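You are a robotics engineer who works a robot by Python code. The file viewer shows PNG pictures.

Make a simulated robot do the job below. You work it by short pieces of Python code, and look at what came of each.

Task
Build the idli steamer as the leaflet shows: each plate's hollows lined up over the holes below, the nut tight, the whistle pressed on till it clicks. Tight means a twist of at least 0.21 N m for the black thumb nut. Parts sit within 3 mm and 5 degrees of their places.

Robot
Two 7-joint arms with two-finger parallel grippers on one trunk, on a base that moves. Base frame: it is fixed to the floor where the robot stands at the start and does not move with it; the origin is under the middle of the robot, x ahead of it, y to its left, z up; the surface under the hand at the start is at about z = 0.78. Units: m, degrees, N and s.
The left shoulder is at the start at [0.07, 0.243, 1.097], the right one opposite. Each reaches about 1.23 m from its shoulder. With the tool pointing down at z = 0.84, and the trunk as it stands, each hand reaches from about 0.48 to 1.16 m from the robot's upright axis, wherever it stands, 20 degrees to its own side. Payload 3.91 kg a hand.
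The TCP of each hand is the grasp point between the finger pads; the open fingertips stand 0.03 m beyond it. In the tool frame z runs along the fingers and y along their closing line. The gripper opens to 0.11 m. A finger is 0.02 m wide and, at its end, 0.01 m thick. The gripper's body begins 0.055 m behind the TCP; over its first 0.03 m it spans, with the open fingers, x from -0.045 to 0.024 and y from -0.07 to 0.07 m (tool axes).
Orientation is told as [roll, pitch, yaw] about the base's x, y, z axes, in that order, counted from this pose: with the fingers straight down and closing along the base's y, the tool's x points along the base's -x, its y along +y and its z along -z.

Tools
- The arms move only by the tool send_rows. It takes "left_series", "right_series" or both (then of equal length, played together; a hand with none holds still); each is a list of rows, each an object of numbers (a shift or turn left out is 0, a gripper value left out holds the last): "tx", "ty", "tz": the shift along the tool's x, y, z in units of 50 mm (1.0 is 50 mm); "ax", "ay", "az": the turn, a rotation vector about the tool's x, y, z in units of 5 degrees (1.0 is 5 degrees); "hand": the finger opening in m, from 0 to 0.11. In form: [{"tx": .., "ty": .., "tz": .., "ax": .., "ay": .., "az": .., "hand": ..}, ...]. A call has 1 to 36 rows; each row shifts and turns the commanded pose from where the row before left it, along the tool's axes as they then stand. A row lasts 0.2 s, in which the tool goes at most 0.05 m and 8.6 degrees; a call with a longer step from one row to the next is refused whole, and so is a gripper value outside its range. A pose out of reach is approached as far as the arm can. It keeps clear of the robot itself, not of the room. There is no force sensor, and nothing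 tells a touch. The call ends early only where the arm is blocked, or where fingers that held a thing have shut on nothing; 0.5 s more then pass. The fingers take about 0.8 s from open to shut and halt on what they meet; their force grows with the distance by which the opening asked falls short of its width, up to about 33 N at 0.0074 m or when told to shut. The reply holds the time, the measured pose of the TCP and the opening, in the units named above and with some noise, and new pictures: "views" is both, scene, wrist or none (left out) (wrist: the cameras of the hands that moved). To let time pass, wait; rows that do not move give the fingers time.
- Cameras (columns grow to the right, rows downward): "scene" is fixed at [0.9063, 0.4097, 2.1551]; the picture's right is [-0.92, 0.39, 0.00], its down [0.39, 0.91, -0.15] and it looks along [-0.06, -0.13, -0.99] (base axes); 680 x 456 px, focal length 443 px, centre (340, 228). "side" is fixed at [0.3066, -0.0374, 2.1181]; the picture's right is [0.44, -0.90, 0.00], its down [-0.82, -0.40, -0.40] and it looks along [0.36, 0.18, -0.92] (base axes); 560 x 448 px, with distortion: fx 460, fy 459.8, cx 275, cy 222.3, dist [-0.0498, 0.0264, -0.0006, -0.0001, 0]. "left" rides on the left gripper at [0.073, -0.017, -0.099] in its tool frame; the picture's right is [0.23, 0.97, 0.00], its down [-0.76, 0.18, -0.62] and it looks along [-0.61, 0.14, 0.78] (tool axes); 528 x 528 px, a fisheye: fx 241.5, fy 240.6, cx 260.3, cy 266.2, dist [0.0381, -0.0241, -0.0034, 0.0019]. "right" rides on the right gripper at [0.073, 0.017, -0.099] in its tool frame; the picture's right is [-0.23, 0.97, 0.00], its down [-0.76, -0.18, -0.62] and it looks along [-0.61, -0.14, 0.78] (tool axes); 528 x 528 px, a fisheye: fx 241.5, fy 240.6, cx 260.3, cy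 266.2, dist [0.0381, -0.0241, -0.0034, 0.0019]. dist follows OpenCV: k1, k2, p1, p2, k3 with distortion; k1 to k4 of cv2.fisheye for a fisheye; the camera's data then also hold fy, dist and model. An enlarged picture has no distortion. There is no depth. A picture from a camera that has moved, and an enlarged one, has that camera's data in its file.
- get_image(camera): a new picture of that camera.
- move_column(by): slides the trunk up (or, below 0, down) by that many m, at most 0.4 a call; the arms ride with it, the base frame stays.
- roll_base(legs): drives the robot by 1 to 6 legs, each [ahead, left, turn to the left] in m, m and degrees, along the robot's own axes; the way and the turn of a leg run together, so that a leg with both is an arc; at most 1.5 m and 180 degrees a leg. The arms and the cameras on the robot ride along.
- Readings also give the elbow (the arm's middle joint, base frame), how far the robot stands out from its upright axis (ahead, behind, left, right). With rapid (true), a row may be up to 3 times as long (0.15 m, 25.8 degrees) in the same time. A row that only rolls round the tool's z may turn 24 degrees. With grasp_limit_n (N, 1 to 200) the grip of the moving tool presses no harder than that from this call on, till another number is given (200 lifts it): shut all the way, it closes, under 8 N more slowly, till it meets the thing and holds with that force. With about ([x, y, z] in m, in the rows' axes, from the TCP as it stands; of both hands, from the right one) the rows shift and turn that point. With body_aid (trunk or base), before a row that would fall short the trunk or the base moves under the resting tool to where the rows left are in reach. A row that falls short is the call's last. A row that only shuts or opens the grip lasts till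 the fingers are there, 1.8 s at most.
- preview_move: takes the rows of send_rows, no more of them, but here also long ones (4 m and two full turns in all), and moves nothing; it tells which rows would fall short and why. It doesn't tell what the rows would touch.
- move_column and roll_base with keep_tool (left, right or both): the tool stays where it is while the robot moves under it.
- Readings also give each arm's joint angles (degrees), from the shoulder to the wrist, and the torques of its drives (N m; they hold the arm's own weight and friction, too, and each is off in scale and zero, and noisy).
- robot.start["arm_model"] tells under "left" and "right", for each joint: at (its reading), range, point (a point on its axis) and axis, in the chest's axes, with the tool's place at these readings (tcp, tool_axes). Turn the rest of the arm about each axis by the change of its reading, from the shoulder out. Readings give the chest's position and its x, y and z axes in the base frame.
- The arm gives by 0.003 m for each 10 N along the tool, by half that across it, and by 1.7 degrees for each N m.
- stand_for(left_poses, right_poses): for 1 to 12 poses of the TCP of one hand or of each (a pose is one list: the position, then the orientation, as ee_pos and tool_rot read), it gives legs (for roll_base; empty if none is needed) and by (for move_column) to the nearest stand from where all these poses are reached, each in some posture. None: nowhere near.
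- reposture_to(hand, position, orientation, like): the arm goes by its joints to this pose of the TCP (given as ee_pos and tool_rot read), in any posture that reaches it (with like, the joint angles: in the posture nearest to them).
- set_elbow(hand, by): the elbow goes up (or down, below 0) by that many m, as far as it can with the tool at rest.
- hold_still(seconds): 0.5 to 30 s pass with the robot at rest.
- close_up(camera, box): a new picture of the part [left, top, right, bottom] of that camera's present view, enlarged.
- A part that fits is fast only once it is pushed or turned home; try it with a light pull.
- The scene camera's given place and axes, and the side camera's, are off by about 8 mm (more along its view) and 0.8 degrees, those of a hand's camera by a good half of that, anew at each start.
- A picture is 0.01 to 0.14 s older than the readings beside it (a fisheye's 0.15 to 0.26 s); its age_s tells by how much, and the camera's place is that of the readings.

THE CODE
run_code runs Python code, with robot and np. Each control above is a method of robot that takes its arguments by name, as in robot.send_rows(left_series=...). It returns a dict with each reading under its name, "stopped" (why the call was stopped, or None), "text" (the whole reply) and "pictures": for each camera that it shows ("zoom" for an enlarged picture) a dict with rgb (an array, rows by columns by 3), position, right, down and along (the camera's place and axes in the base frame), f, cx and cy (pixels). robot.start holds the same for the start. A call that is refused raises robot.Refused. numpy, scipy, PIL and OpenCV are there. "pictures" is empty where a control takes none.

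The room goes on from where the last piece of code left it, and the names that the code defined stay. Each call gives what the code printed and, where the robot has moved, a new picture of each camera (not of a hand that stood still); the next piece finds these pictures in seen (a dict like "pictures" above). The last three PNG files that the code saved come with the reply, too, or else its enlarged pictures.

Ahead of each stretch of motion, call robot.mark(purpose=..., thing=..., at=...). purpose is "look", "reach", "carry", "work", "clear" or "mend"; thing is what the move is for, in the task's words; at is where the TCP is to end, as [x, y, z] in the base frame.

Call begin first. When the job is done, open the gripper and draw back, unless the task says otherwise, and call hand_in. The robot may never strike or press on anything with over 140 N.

Request:
begin()

```text
The code runs in /workdir/runs/start0.
t: 0.0
left_ee_pos: [0.1303, 0.6449, 1.1702]
left_tool_rot: [-0.2, 0.1, 0.1]
left_opening: 0.1098
left_joint angles: [118.6, 8.5, 60.3, 133.1, 53.3, 87.4, 31.8]
left_joint torques: [31.03, -7.98, -11.36, -7.25, -0.09, 0.23, 0.0]
left_elbow: [0.5256, 0.3569, 1.3658]
right_ee_pos: [0.7392, 0.0321, 1.0862]
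right_tool_rot: [-0.1, -0.1, 0.0]
right_opening: 0.1102
right_joint angles: [89.6, 22.3, -69.1, 98.5, -87.7, 110.5, -103.6]
right_joint torques: [42.83, 5.88, 17.04, 1.46, -0.12, 0.98, 0.63]
right_elbow: [0.5836, -0.4146, 1.1063]
trunk travel left (down, up): [-0.542, 0.398]
robot x, y, heading: [-0.0027, 0.0011, 0.1]
stands out: [0.794, 0.27, 0.716, 0.501]
chest position: [0.0098, 0.0016, 1.0961]
chest axes: [[1.0, 0.0, -0.009], [0.0, 1.0, -0.0018], [0.009, 0.0018, 1.0]]
at 0 s; pictures: scene, right, left, side
```

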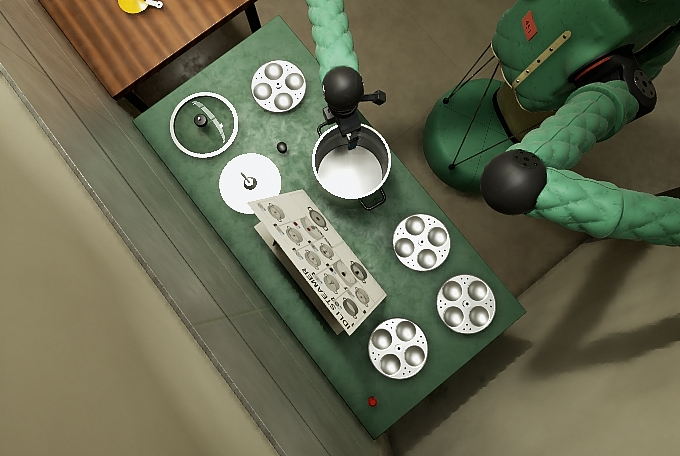

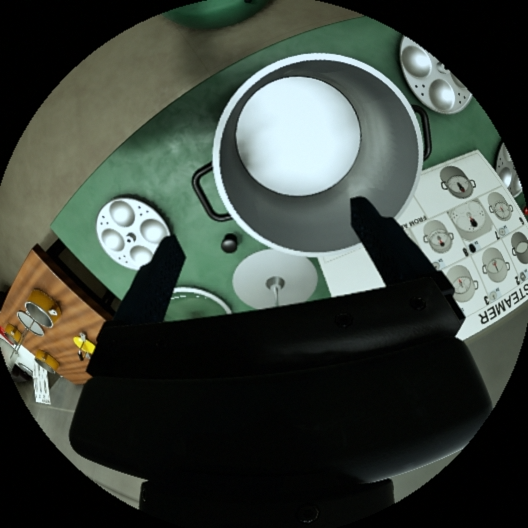

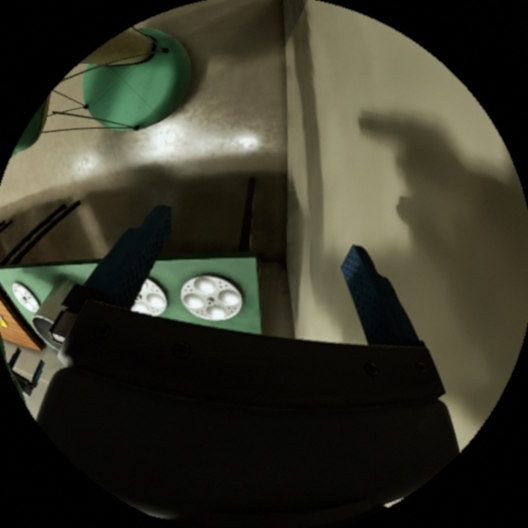

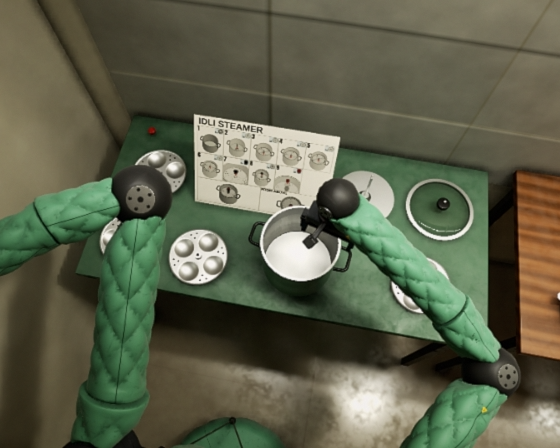

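```python
from PIL import Image
import cv2
def save(rgb,name): Image.fromarray(np.asarray(rgb).astype(np.uint8)).save(name)
def zoom(cam,box,name):
    r=robot.close_up(camera=cam,box=box); p=r['pictures']['zoom']; save(p['rgb'],name); return p
p=zoom('side',[185,105,345,225],'a.png')
print({k:(v if k!='rgb' else v.shape) for k,v in p.items()})
p=zoom('scene',[240,180,400,340],'b.png')
print(robot.start.keys()); print(robot.start['arm_model'])
for c,p in robot.start['pictures'].items(): print(c,{k:(v if k!='rgb' else v.shape) for k,v in p.items()})
print([m for m in dir(robot) if not m.startswith('_')])
```

```text
{'position': array([ 0.3066, -0.0374,  2.1181]), 'right': array([ 0.4375, -0.8992,  0.    ]), 'down': array([-0.8231, -0.4005, -0.4026]), 'along': array([ 0.362 ,  0.1762, -0.9154]), 'f': 1603.2, 'cx': 315.1, 'cy': 423.4, 'age_s': 0.065, 'rgb': (445, 560, 3)}
dict_keys(['stopped', 'text', 't', 'left_ee_pos', 'left_tool_rot', 'left_opening', 'left_joint angles', 'left_joint torques', 'left_elbow', 'right_ee_pos', 'right_tool_rot', 'right_opening', 'right_joint angles', 'right_joint torques', 'right_elbow', 'trunk travel left (down, up)', 'robot x, y, heading', 'stands out', 'chest position', 'chest axes', 'pictures', 'arm_model'])
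{'left': {'at': [118.61, 8.52, 60.34, 133.07, 53.31, 87.44, 31.81], 'range': [[-66.0, 170.0], [-23.0, 147.0], [-147.0, 147.0], [2.0, 144.0], [-164.0, 164.0], [-115.0, 115.0], [-172.0, 172.0]], 'point': [[0.0601, 0.1539, 0.0016], [0.0601, 0.2405, 0.0017], [0.2002, 0.2644, 0.0799], [0.5142, 0.352, 0.276], [0.3932, 0.4619, 0.2892], [0.1053, 0.6408, 0.2696], [0.1062, 0.6409, 0.2146]], 'axis': [[0.0, -1.0, -0.0018], [-0.4867, -0.0016, 0.8736], [-0.8639, -0.1473, -0.4816], [-0.3589, -0.4908, 0.7939], [0.848, -0.5268, 0.0578], [-0.5271, -0.8497, -0.0111], [-0.017, -0.0024, 0.9999]], 'slides': [False, False, False, False, False, False, False], 'tcp': [0.1085, 0.6412, 0.0796], 'tool_axes': [[-0.9999, 0.0001, -0.017], [0.0, 1.0, 0.0024], [0.017, 0.0024, -0.9999]]}, 'right': {'at': [89.55, 22.28, -69.05, 98.47, -87.72, 110.46, -103.55], 'range': [[-66.0, 170.0], [-23.0, 147.0], [-147.0, 147.0], [2.0, 144.0], [-164.0, 164.0], [-115.0, 115.0], [-172.0, 172.0]], 'point': [[0.0601, -0.1579, 0.001], [0.0601, -0.2445, 0.0008], [0.2102, -0.306, 0.0009], [0.5736, -0.4174, 0.0145], [0.6436, -0.2813, 0.0732], [0.7161, 0.0276, 0.1939], [0.717, 0.0278, 0.1389]], 'axis': [[0.0, -1.0, -0.0018], [0.0013, 0.0018, -1.0], [0.9254, -0.3791, 0.0005], [-0.1367, -0.3325, 0.9331], [0.2134, 0.91, 0.3555], [-0.972, 0.2343, -0.0163], [0.0173, 0.0024, -0.9998]], 'slides': [False, False, False, False, False, False, False], 'tcp': [0.7194, 0.0281, 0.004], 'tool_axes': [[-0.9999, 0.0, -0.0173], [0.0, 1.0, 0.0024], [0.0173, 0.0024, -0.9998]]}}
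scene {'position': array([0.9063, 0.4097, 2.1551]), 'right': array([-0.9195,  0.3931,  0.    ]), 'down': array([ 0.3889,  0.9097, -0.1456]), 'along': array([-0.0573, -0.1339, -0.9893]), 'f': 442.9, 'cx': 340.0, 'cy': 228.0, 'age_s': 0.082, 'rgb': (456, 680, 3)}
right {'position': array([0.6646, 0.0506, 1.1843]), 'right': array([ 0.2275,  0.9737, -0.0013]), 'down': array([ 0.7621, -0.1772,  0.6228]), 'along': array([ 0.6063, -0.1427, -0.7824]), 'f': 241.5, 'cx': 260.3, 'cy': 266.2, 'fy': 240.6, 'dist': array([ 0.0381, -0.0241, -0.0034,  0.0019]), 'model': 'fisheye', 'age_s': 0.225, 'rgb': (528, 528, 3)}
left {'position': array([0.0563, 0.628 , 1.2699]), 'right': array([-0.2268,  0.974 , -0.0012]), 'down': array([0.762 , 0.1782, 0.6226]), 'along': array([ 0.6066,  0.1403, -0.7826]), 'f': 241.5, 'cx': 260.3, 'cy': 266.2, 'fy': 240.6, 'dist': array([ 0.0381, -0.0241, -0.0034,  0.0019]), 'model': 'fisheye', 'age_s': 0.206, 'rgb': (528, 528, 3)}
side {'position': array([ 0.3066, -0.0374,  2.1181]), 'right': array([ 0.4375, -0.8992,  0.    ]), 'down': array([-0.8231, -0.4005, -0.4026]), 'along': array([ 0.362 ,  0.1762, -0.9154]), 'f': 460.0, 'cx': 275.0, 'cy': 222.3, 'fy': 459.8, 'dist': array([-0.0498,  0.0264, -0.0006, -0.0001,  0.    ]), 'model': 'radial', 'age_s': 0.065, 'rgb': (448, 560, 3)}
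['Refused', 'start']
at 0 s; pictures: a.png, b.png
```

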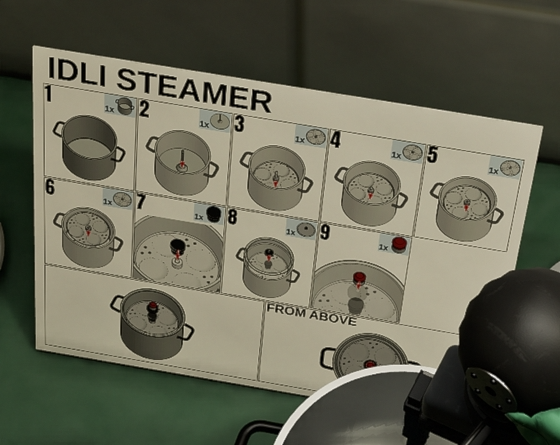

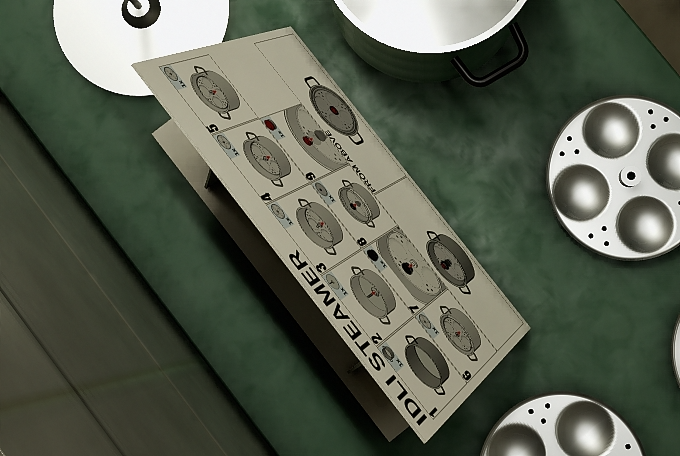

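```python
def zoomN(cam,boxes,name,cols=2,scale=1):
    ims=[];ps=[]
    for b in boxes:
        p=robot.close_up(camera=cam,box=b)['pictures']['zoom']; ps.append(p); ims.append(p['rgb'])
    h=max(i.shape[0] for i in ims); w=max(i.shape[1] for i in ims)
    rows=(len(ims)+cols-1)//cols
    out=np.zeros((h*rows,w*cols,3),np.uint8)
    for k,i in enumerate(ims): out[(k//cols)*h:(k//cols)*h+i.shape[0],(k%cols)*w:(k%cols)*w+i.shape[1]]=i
    if scale!=1: out=cv2.resize(out,None,fx=scale,fy=scale,interpolation=cv2.INTER_CUBIC)
    save(out,name); return ps
zoomN('side',[[195,120,255,168],[245,125,305,173],[285,135,345,183],[195,150,255,198]],'a.png',scale=1.5)
zoomN('side',[[245,158,305,206],[205,172,265,220]],'b.png',scale=1.5)
zoomN('right',[[400,140,528,268],[400,220,528,348]],'c.png',scale=1.5)
```

```text
at 0 s; pictures: a.png, b.png, c.png
```

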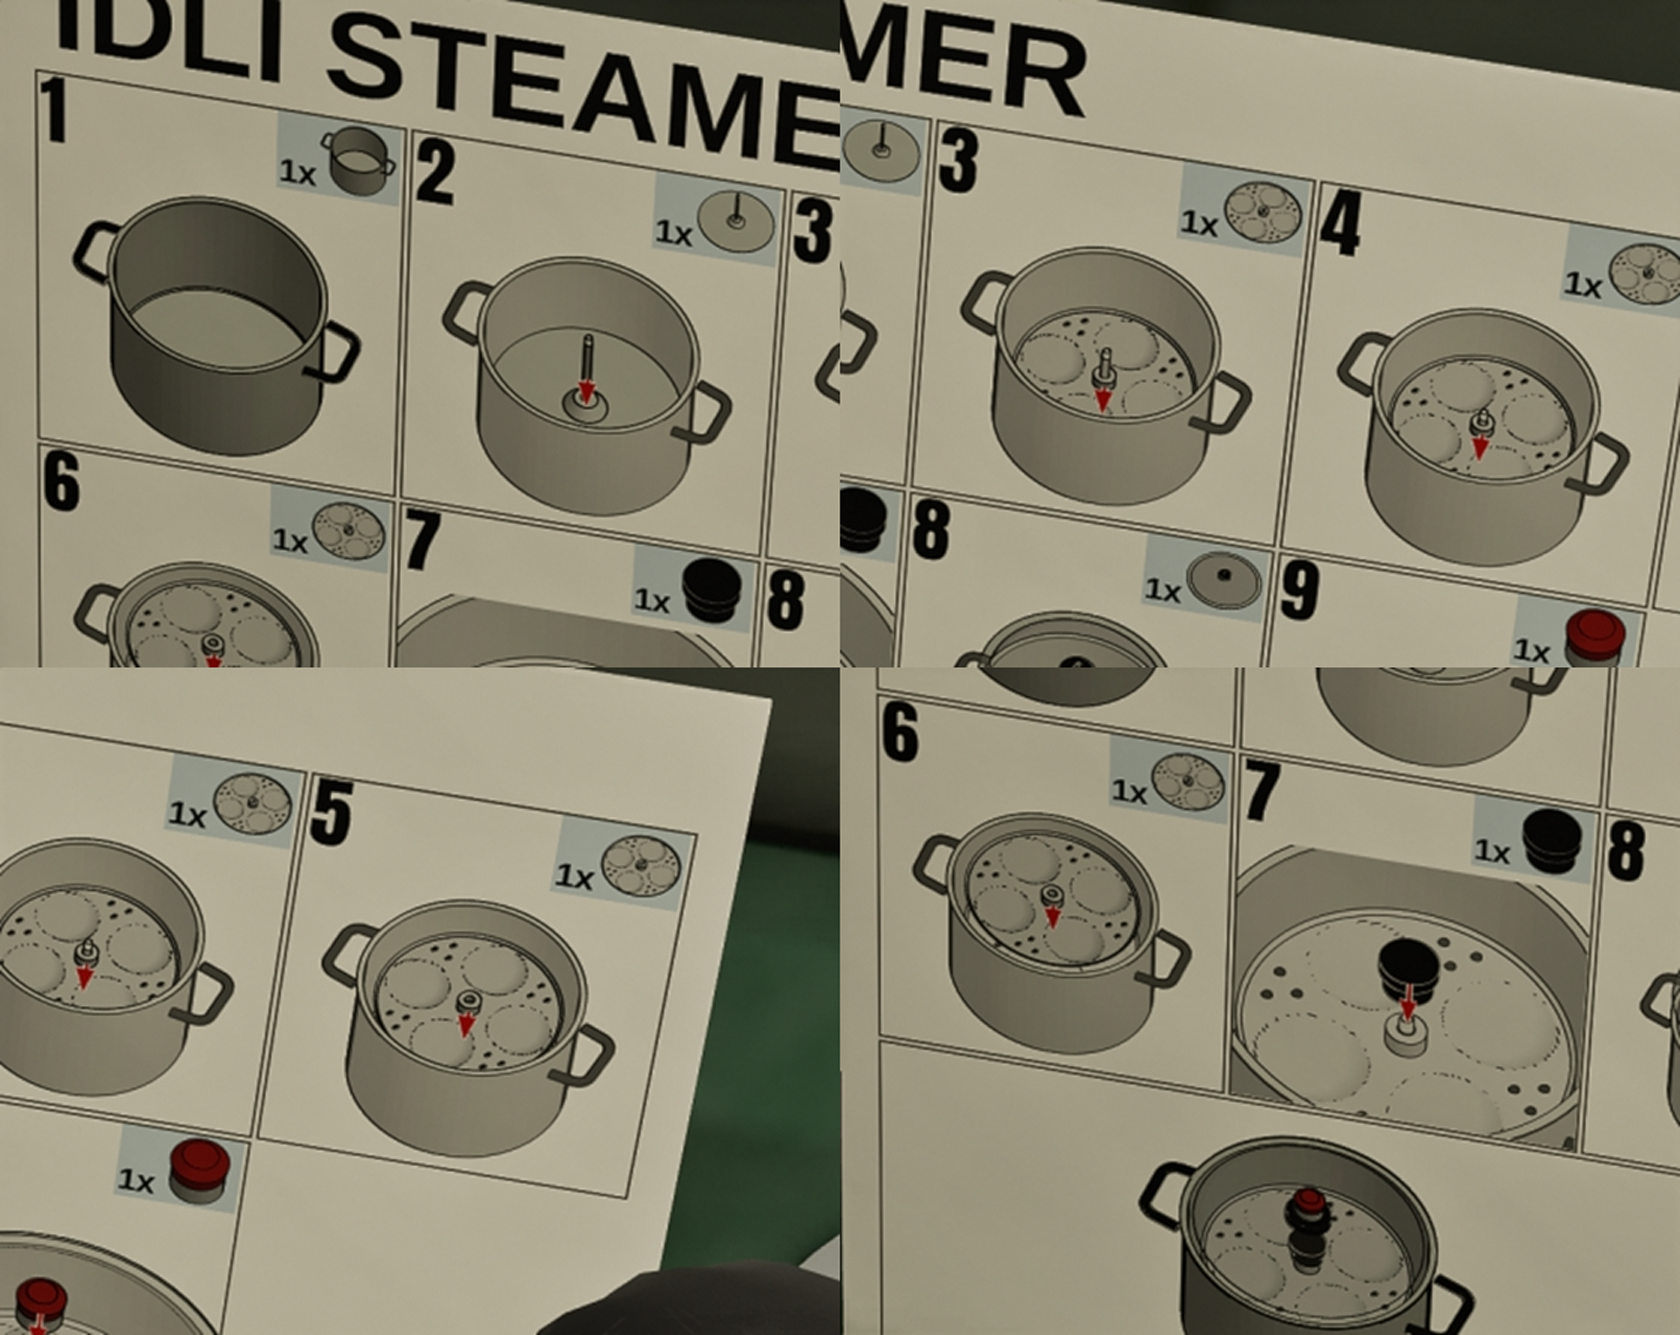

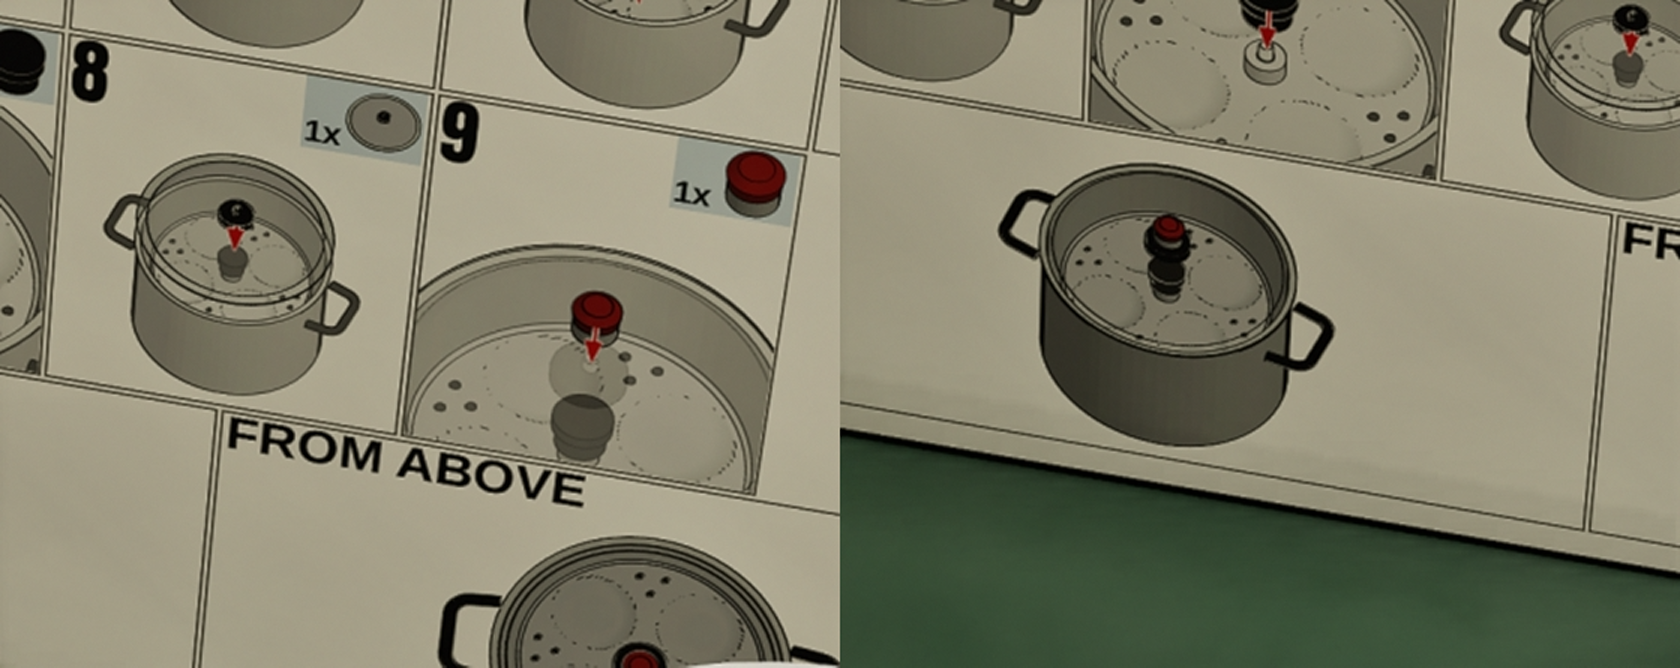

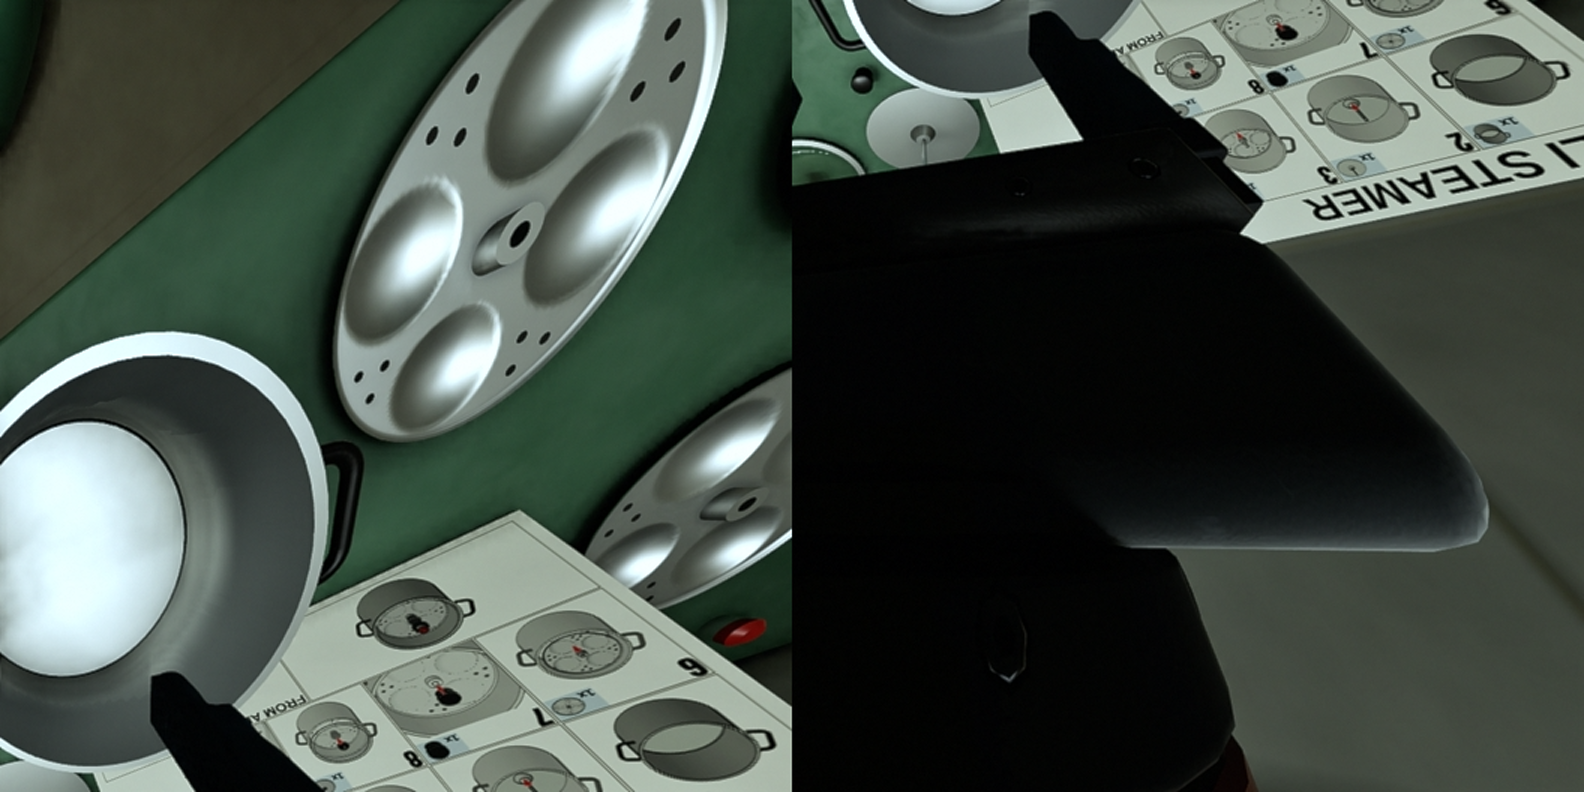

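```python
def bx(cx,cy,w,h=None,cam='scene'):
    if h is None: h=w*(456/680 if cam=='scene' else (448/560 if cam=='side' else 1))
    return [int(round(cx-w/2)),int(round(cy-h/2)),int(round(cx+w/2)),int(round(cy+h/2))]
Z={}
ps=zoomN('scene',[bx(278,86,112),bx(421,242,112),bx(466,304,112),bx(398,348,112)],'a.png')
for n,p in zip(['A','B','C','D'],ps): Z['sc_'+n]=p
ps=zoomN('scene',[bx(250,183,112),bx(204,124,112),bx(282,147,56),bx(372,401,56)],'b.png')
for n,p in zip(['stand','lid','nut','wh'],ps): Z['sc_'+n]=p
ps=zoomN('side',[bx(368,195,90,cam='side'),bx(440,208,90,cam='side'),bx(152,131,45,cam='side'),bx(198,256,90,cam='side')],'c.png')
for n,p in zip(['stand','lid','wh','B'],ps): Z['si_'+n]=p
for k,p in Z.items(): print(k,p['f'],p['cx'],p['cy'],p['rgb'].shape)
```

```text
sc_A 2657.5 712.0 1080.0 (456, 680, 3)
sc_B 2657.5 -146.0 144.0 (456, 680, 3)
sc_C 2657.5 -416.0 -228.0 (456, 680, 3)
sc_D 2657.5 -8.0 -492.0 (456, 680, 3)
sc_stand 2657.5 880.0 498.0 (456, 680, 3)
sc_lid 2657.5 1156.0 852.0 (456, 680, 3)
sc_nut 5315.1 1036.0 1200.0 (456, 680, 3)
sc_wh 5315.1 -44.0 -1848.0 (456, 680, 3)
si_stand 2829.2 -294.6 391.3 (445, 560, 3)
si_lid 2809.6 -735.5 310.4 (445, 560, 3)
si_wh 5625.9 1792.4 1345.5 (445, 560, 3)
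si_B 2832.5 755.7 13.8 (445, 560, 3)
at 0 s; pictures: a.png, b.png, c.png
```

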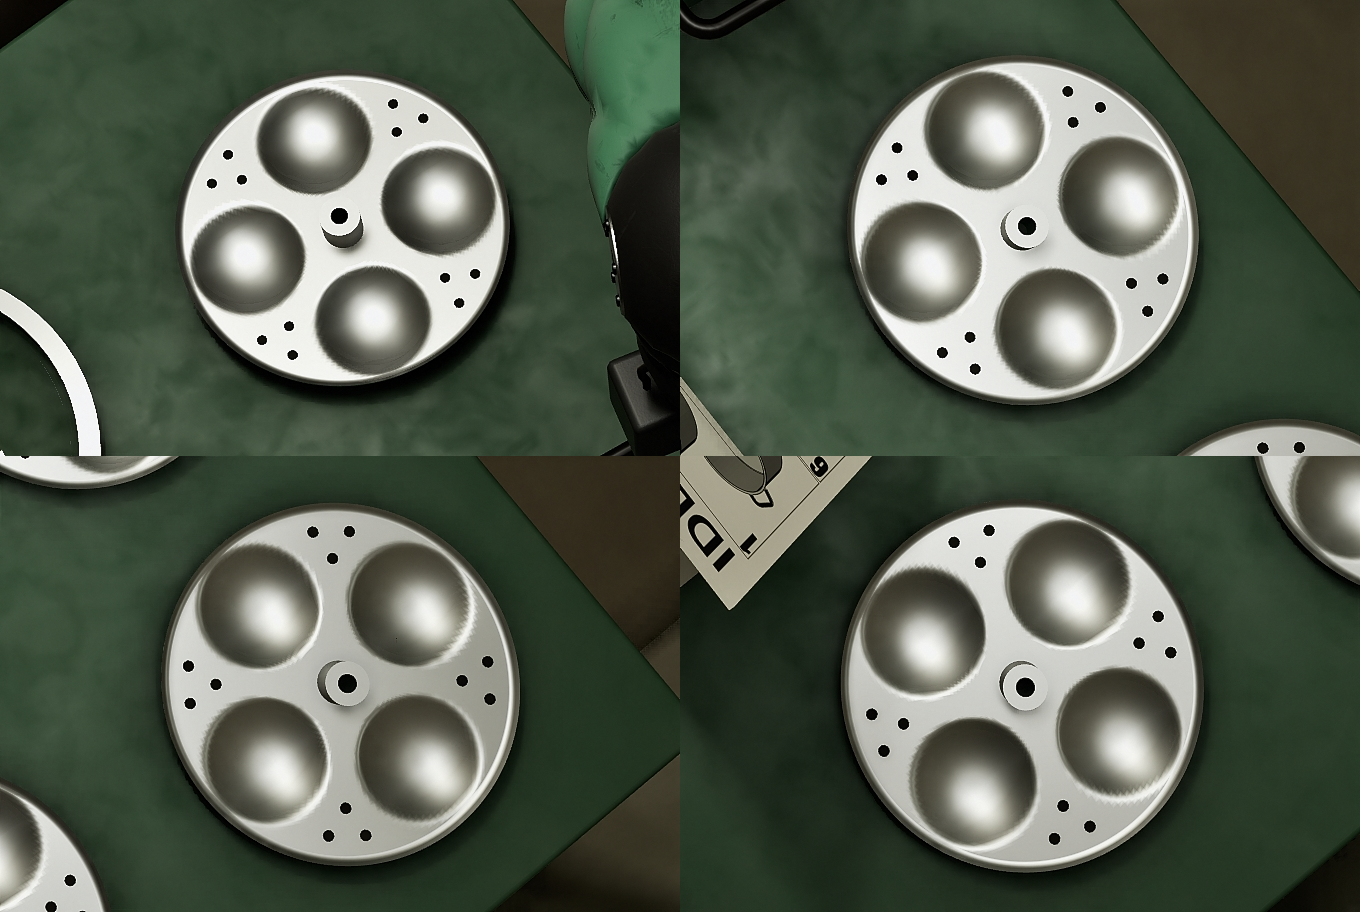

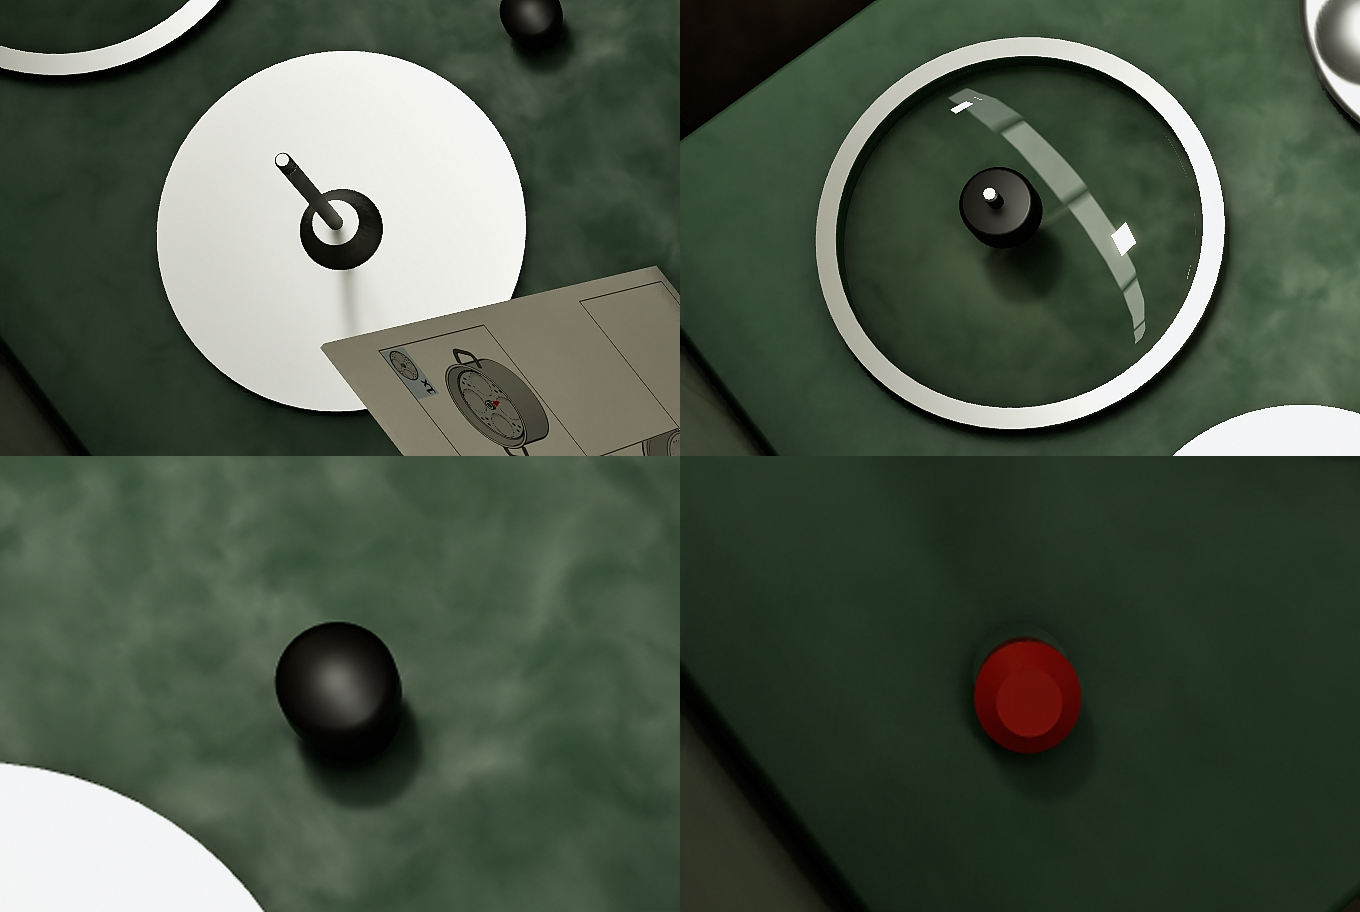

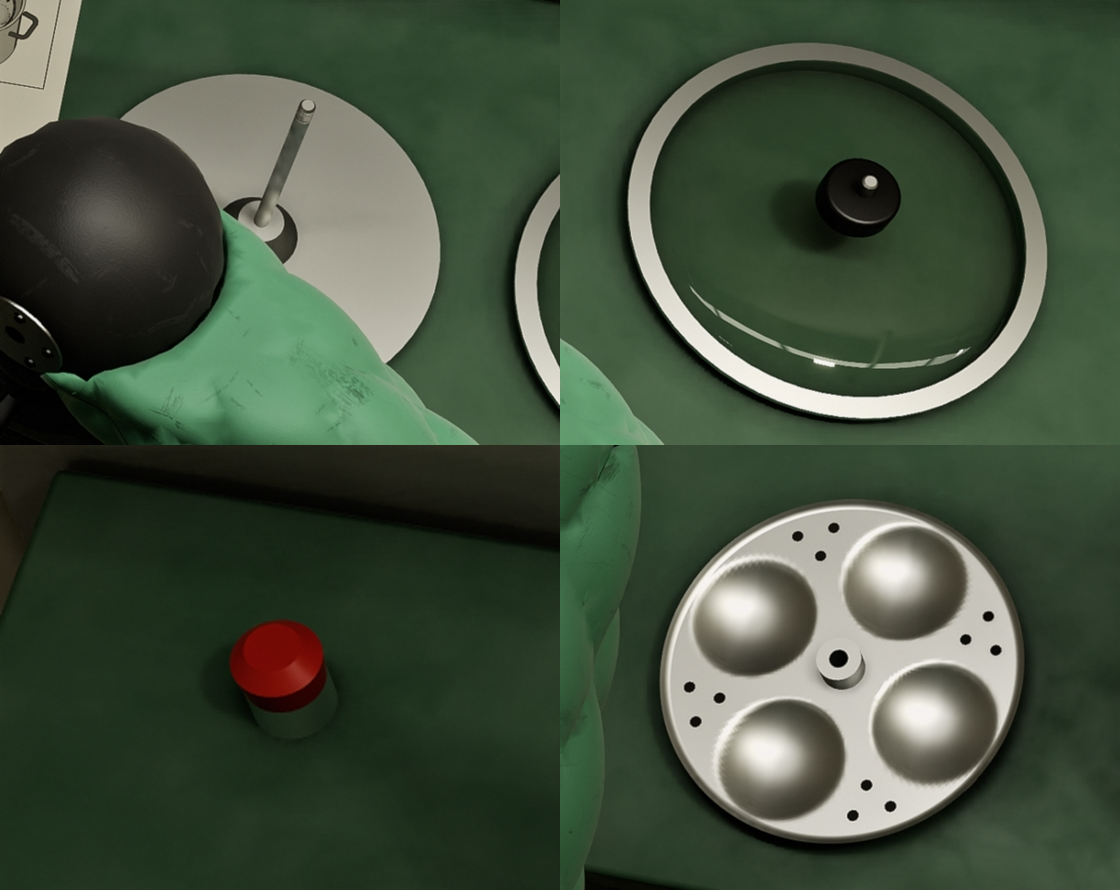

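```python
def ray(p,u,v):
    if p.get('model')=='fisheye':
        K=np.array([[p['f'],0,p['cx']],[0,p['fy'],p['cy']],[0,0,1.]])
        x,y=cv2.fisheye.undistortPoints(np.array([[[u,v]]],float),K,np.array(p['dist'],float))[0,0]
    elif p.get('model')=='radial':
        K=np.array([[p['f'],0,p['cx']],[0,p['fy'],p['cy']],[0,0,1.]])
        x,y=cv2.undistortPoints(np.array([[[u,v]]],float),K,np.array(p['dist'],float))[0,0]
    else:
        x=(u-p['cx'])/p['f']; y=(v-p['cy'])/p['f']
    d=x*p['right']+y*p['down']+p['along']
    return np.array(p['position'],float),d/np.linalg.norm(d)
def onz(p,u,v,z):
    o,d=ray(p,u,v); return o+d*(z-o[2])/d[2]
def tri(rs):
    A=np.zeros((3,3));b=np.zeros(3)
    for o,d in rs:
        M=np.eye(3)-np.outer(d,d);A+=M;b+=M@o
    X=np.linalg.solve(A,b)
    return X,[float(np.linalg.norm(np.cross(X-o,d))) for o,d in rs]
np.set_printoptions(precision=4,suppress=True,linewidth=160)
print('rodtip',tri([ray(Z['sc_stand'],282.5,159.5),ray(Z['si_stand'],307.5,105.5)]))
print('lidtip',tri([ray(Z['sc_lid'],989-680,193.5),ray(Z['si_lid'],870.5-560,182.5)]))
print('wh',tri([ray(Z['sc_wh'],1029-680,703-456),ray(Z['si_wh'],274,650-445)]))
print('B',tri([ray(Z['sc_B'],1027-680,226),ray(Z['si_B'],838.5-560,658.5-445)]))
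ps=zoomN('scene',[bx(351,165,150)],'t.png',cols=1); Z['sc_pot']=ps[0]
ps=zoomN('side',[bx(300,250,120,cam='side'),bx(160,172,90,cam='side'),bx(420,284,90,cam='side'),bx(120,240,90,cam='side')],'a.png')
for n,p in zip(['pot','D','A','C'],ps): Z['si_'+n]=p
ps=zoomN('right',[bx(318,155,230,cam='r'),bx(133,232,90,cam='r'),bx(275,280,90,cam='r'),bx(230,243,40,cam='r')],'b.png')
for n,p in zip(['pot','A','stand','nut'],ps): Z['r0_'+n]=p; print({k:(v if k!='rgb' else v.shape) for k,v in p.items()})
```

```text
rodtip (array([ 1.028 , -0.0065,  0.9505]), [0.0038491632796224455, 0.0038491632796227035])
lidtip (array([ 1.0904, -0.2362,  0.8747]), [0.0053502722447385355, 0.005350272244738553])
wh (array([0.9406, 0.7317, 0.8332]), [0.0018182831724853033, 0.0018182831724851212])
B (array([0.6195, 0.3673, 0.839 ]), [0.0014424029972747879, 0.001442402997274512])
{'position': array([0.6646, 0.0506, 1.1843]), 'right': array([ 0.2275,  0.9737, -0.0013]), 'down': array([ 0.7621, -0.1772,  0.6228]), 'along': array([ 0.6063, -0.1427, -0.7824]), 'f': 211.9, 'cx': 73.4, 'cy': 454.2, 'age_s': 0.225, 'rgb': (528, 528, 3)}
{'position': array([0.6646, 0.0506, 1.1843]), 'right': array([ 0.2275,  0.9737, -0.0013]), 'down': array([ 0.7621, -0.1772,  0.6228]), 'along': array([ 0.6063, -0.1427, -0.7824]), 'f': 984.8, 'cx': 876.0, 'cy': 439.5, 'age_s': 0.225, 'rgb': (528, 528, 3)}
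{'position': array([0.6646, 0.0506, 1.1843]), 'right': array([ 0.2275,  0.9737, -0.0013]), 'down': array([ 0.7621, -0.1772,  0.6228]), 'along': array([ 0.6063, -0.1427, -0.7824]), 'f': 1366.3, 'cx': 176.5, 'cy': 181.2, 'age_s': 0.225, 'rgb': (528, 528, 3)}
{'position': array([0.6646, 0.0506, 1.1843]), 'right': array([ 0.2275,  0.9737, -0.0013]), 'down': array([ 0.7621, -0.1772,  0.6228]), 'along': array([ 0.6063, -0.1427, -0.7824]), 'f': 1969.7, 'cx': 515.3, 'cy': 457.8, 'age_s': 0.225, 'rgb': (528, 528, 3)}
at 0 s; pictures: t.png, a.png, b.png
```

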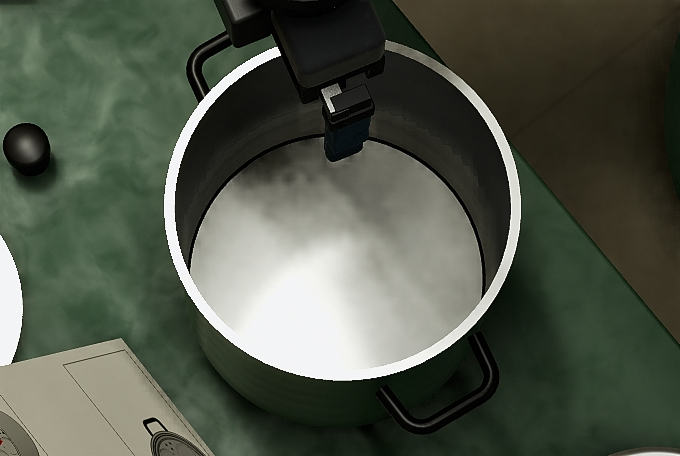

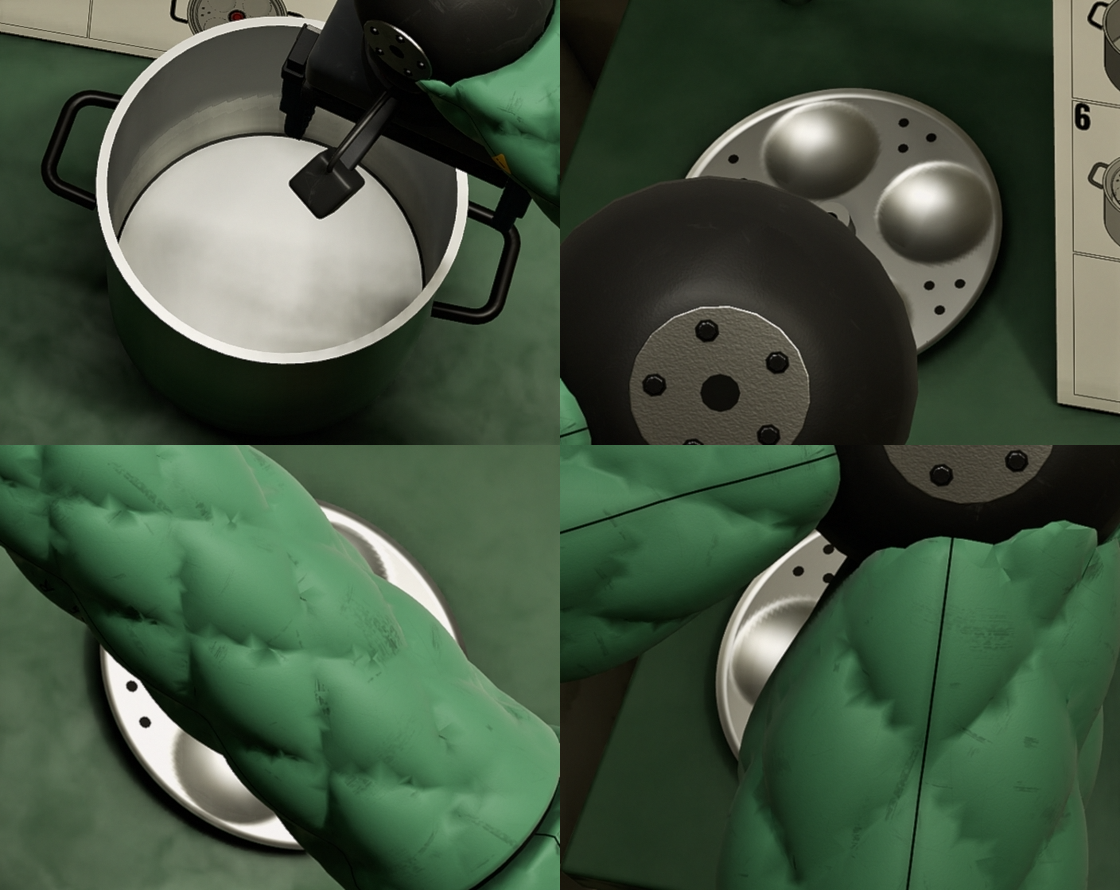

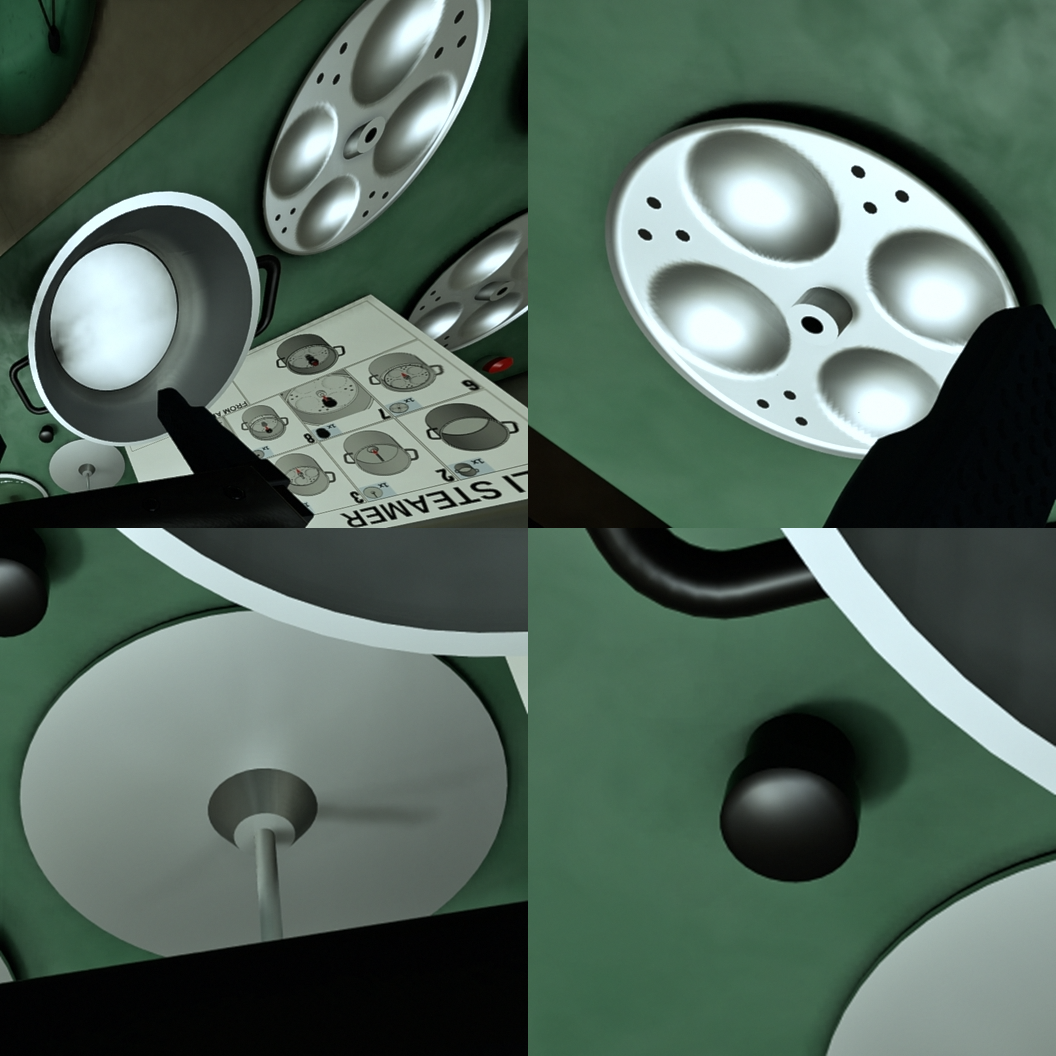

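```python
ps=zoomN('left',[bx(212,297,80,cam='r'),bx(148,297,60,cam='r')],'a.png')
for n,p in zip(['C','B'],ps): Z['l0_'+n]=p
ps=zoomN('right',[bx(436,72,50,cam='r'),bx(298,135,130,cam='r'),bx(250,140,130,cam='r'),bx(340,200,130,cam='r')],'b.png')
for n,p in zip(['B','potb','pot2','pot3'],ps): Z['r0_'+n]=p; print(p['f'],p['cx'],p['cy'])
r=robot.get_image(camera='right'); print(r['text']); print(r.keys())
def gray(p): return cv2.cvtColor(np.ascontiguousarray(p['rgb']),cv2.COLOR_RGB2GRAY).astype(np.float32)
def blobs(p,thr=55,amin=8,amax=6000):
    g=gray(p); n,lab,st,cen=cv2.connectedComponentsWithStats((g<thr).astype(np.uint8))
    out=[]
    for i in range(1,n):
        x,y,w,h,a=st[i]
        if a<amin or a>amax or x<3 or y<3 or x+w>g.shape[1]-3 or y+h>g.shape[0]-3: continue
        ys,xs=np.nonzero(lab==i); C=np.cov(np.c_[xs,ys].T)+np.eye(2)/12
        ell=4*np.pi*np.sqrt(max(np.linalg.det(C),1e-9))
        if a/ell<0.88: continue
        sub=g[y-3:y+h+3,x-3:x+w+3]; m=(lab[y-3:y+h+3,x-3:x+w+3]==i).astype(np.uint8)
        m2=cv2.dilate(m,np.ones((5,5),np.uint8)); ring=(cv2.dilate(m,np.ones((7,7),np.uint8))>0)&(m2==0)
        bg=np.median(sub[ring]); fg=np.median(sub[m>0])
        if bg<fg+35: continue
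        wgt=np.clip(((bg-sub)/(bg-fg)-0.15)/0.7,0,1)*m2
        yy,xx=np.mgrid[:sub.shape[0],:sub.shape[1]]
        out.append((x-3+(wgt*xx).sum()/wgt.sum(),y-3+(wgt*yy).sum()/wgt.sum(),wgt.sum()))
    return np.array(out)
for n in 'ABCD':
    p=Z['sc_'+n]; b=blobs(p); P=np.array([onz(p,u,v,0.795) for u,v,a in b]); k=np.argmax(b[:,2]); 
    sel=(np.linalg.norm(P-P[k],axis=1)<0.1)&(np.arange(len(b))!=k); c=P[sel].mean(0)
    print(n,sel.sum(),c,'hole d',2*np.sqrt(b[k,2]/np.pi)*np.linalg.norm(P[k]-p['position'])/p['f'])
    d=P[sel]-c; print(np.hypot(d[:,0],d[:,1])); print(np.degrees(np.arctan2(d[:,1],d[:,0]))%90)
```

```text
419.3 -371.5 899.1
620.1 125.4 703.0
674.8 303.6 703.0
755.3 -46.3 526.8
taken
dict_keys(['stopped', 'text', 'taken', 'pictures'])
A 12 [ 0.8281 -0.2831  0.795 ] hole d 0.009722497191687059
[0.0768 0.0767 0.0626 0.0766 0.0625 0.0765 0.0765 0.0625 0.0766 0.0626 0.0767 0.0767]
[47.1931 33.2457 40.1693 32.9811 39.9774 46.9951 46.9864 39.9597 32.951  40.1912 33.2255 47.226 ]
B 12 [0.6141 0.3648 0.795 ] hole d 0.009547510533716226
[0.0764 0.0764 0.0623 0.0762 0.0622 0.0762 0.0762 0.0622 0.0762 0.0623 0.0764 0.0764]
[47.1356 33.1193 40.1166 33.1389 40.1746 47.1617 47.1455 40.1185 33.1161 40.1563 33.1568 47.1384]
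C 12 [0.5684 0.5883 0.795 ] hole d 0.010121648110398786
[0.0762 0.0762 0.0621 0.0762 0.0762 0.0622 0.0622 0.0762 0.0762 0.0621 0.0762 0.0761]
[74.5618 60.5356 67.5515 74.6859 60.7079 67.6948 67.7052 60.6584 74.701  67.5448 60.5303 74.5649]
D 12 [0.81   0.6263 0.795 ] hole d 0.009985249912008078
[0.0761 0.076  0.062  0.0762 0.0621 0.0761 0.0761 0.0621 0.0761 0.062  0.076  0.076 ]
[78.1201  2.1536 85.1534  2.131  85.1137 78.1696 78.1737 85.1764  2.1394 85.1301  2.1414 78.1288]
at 0 s; pictures: a.png, b.png
```

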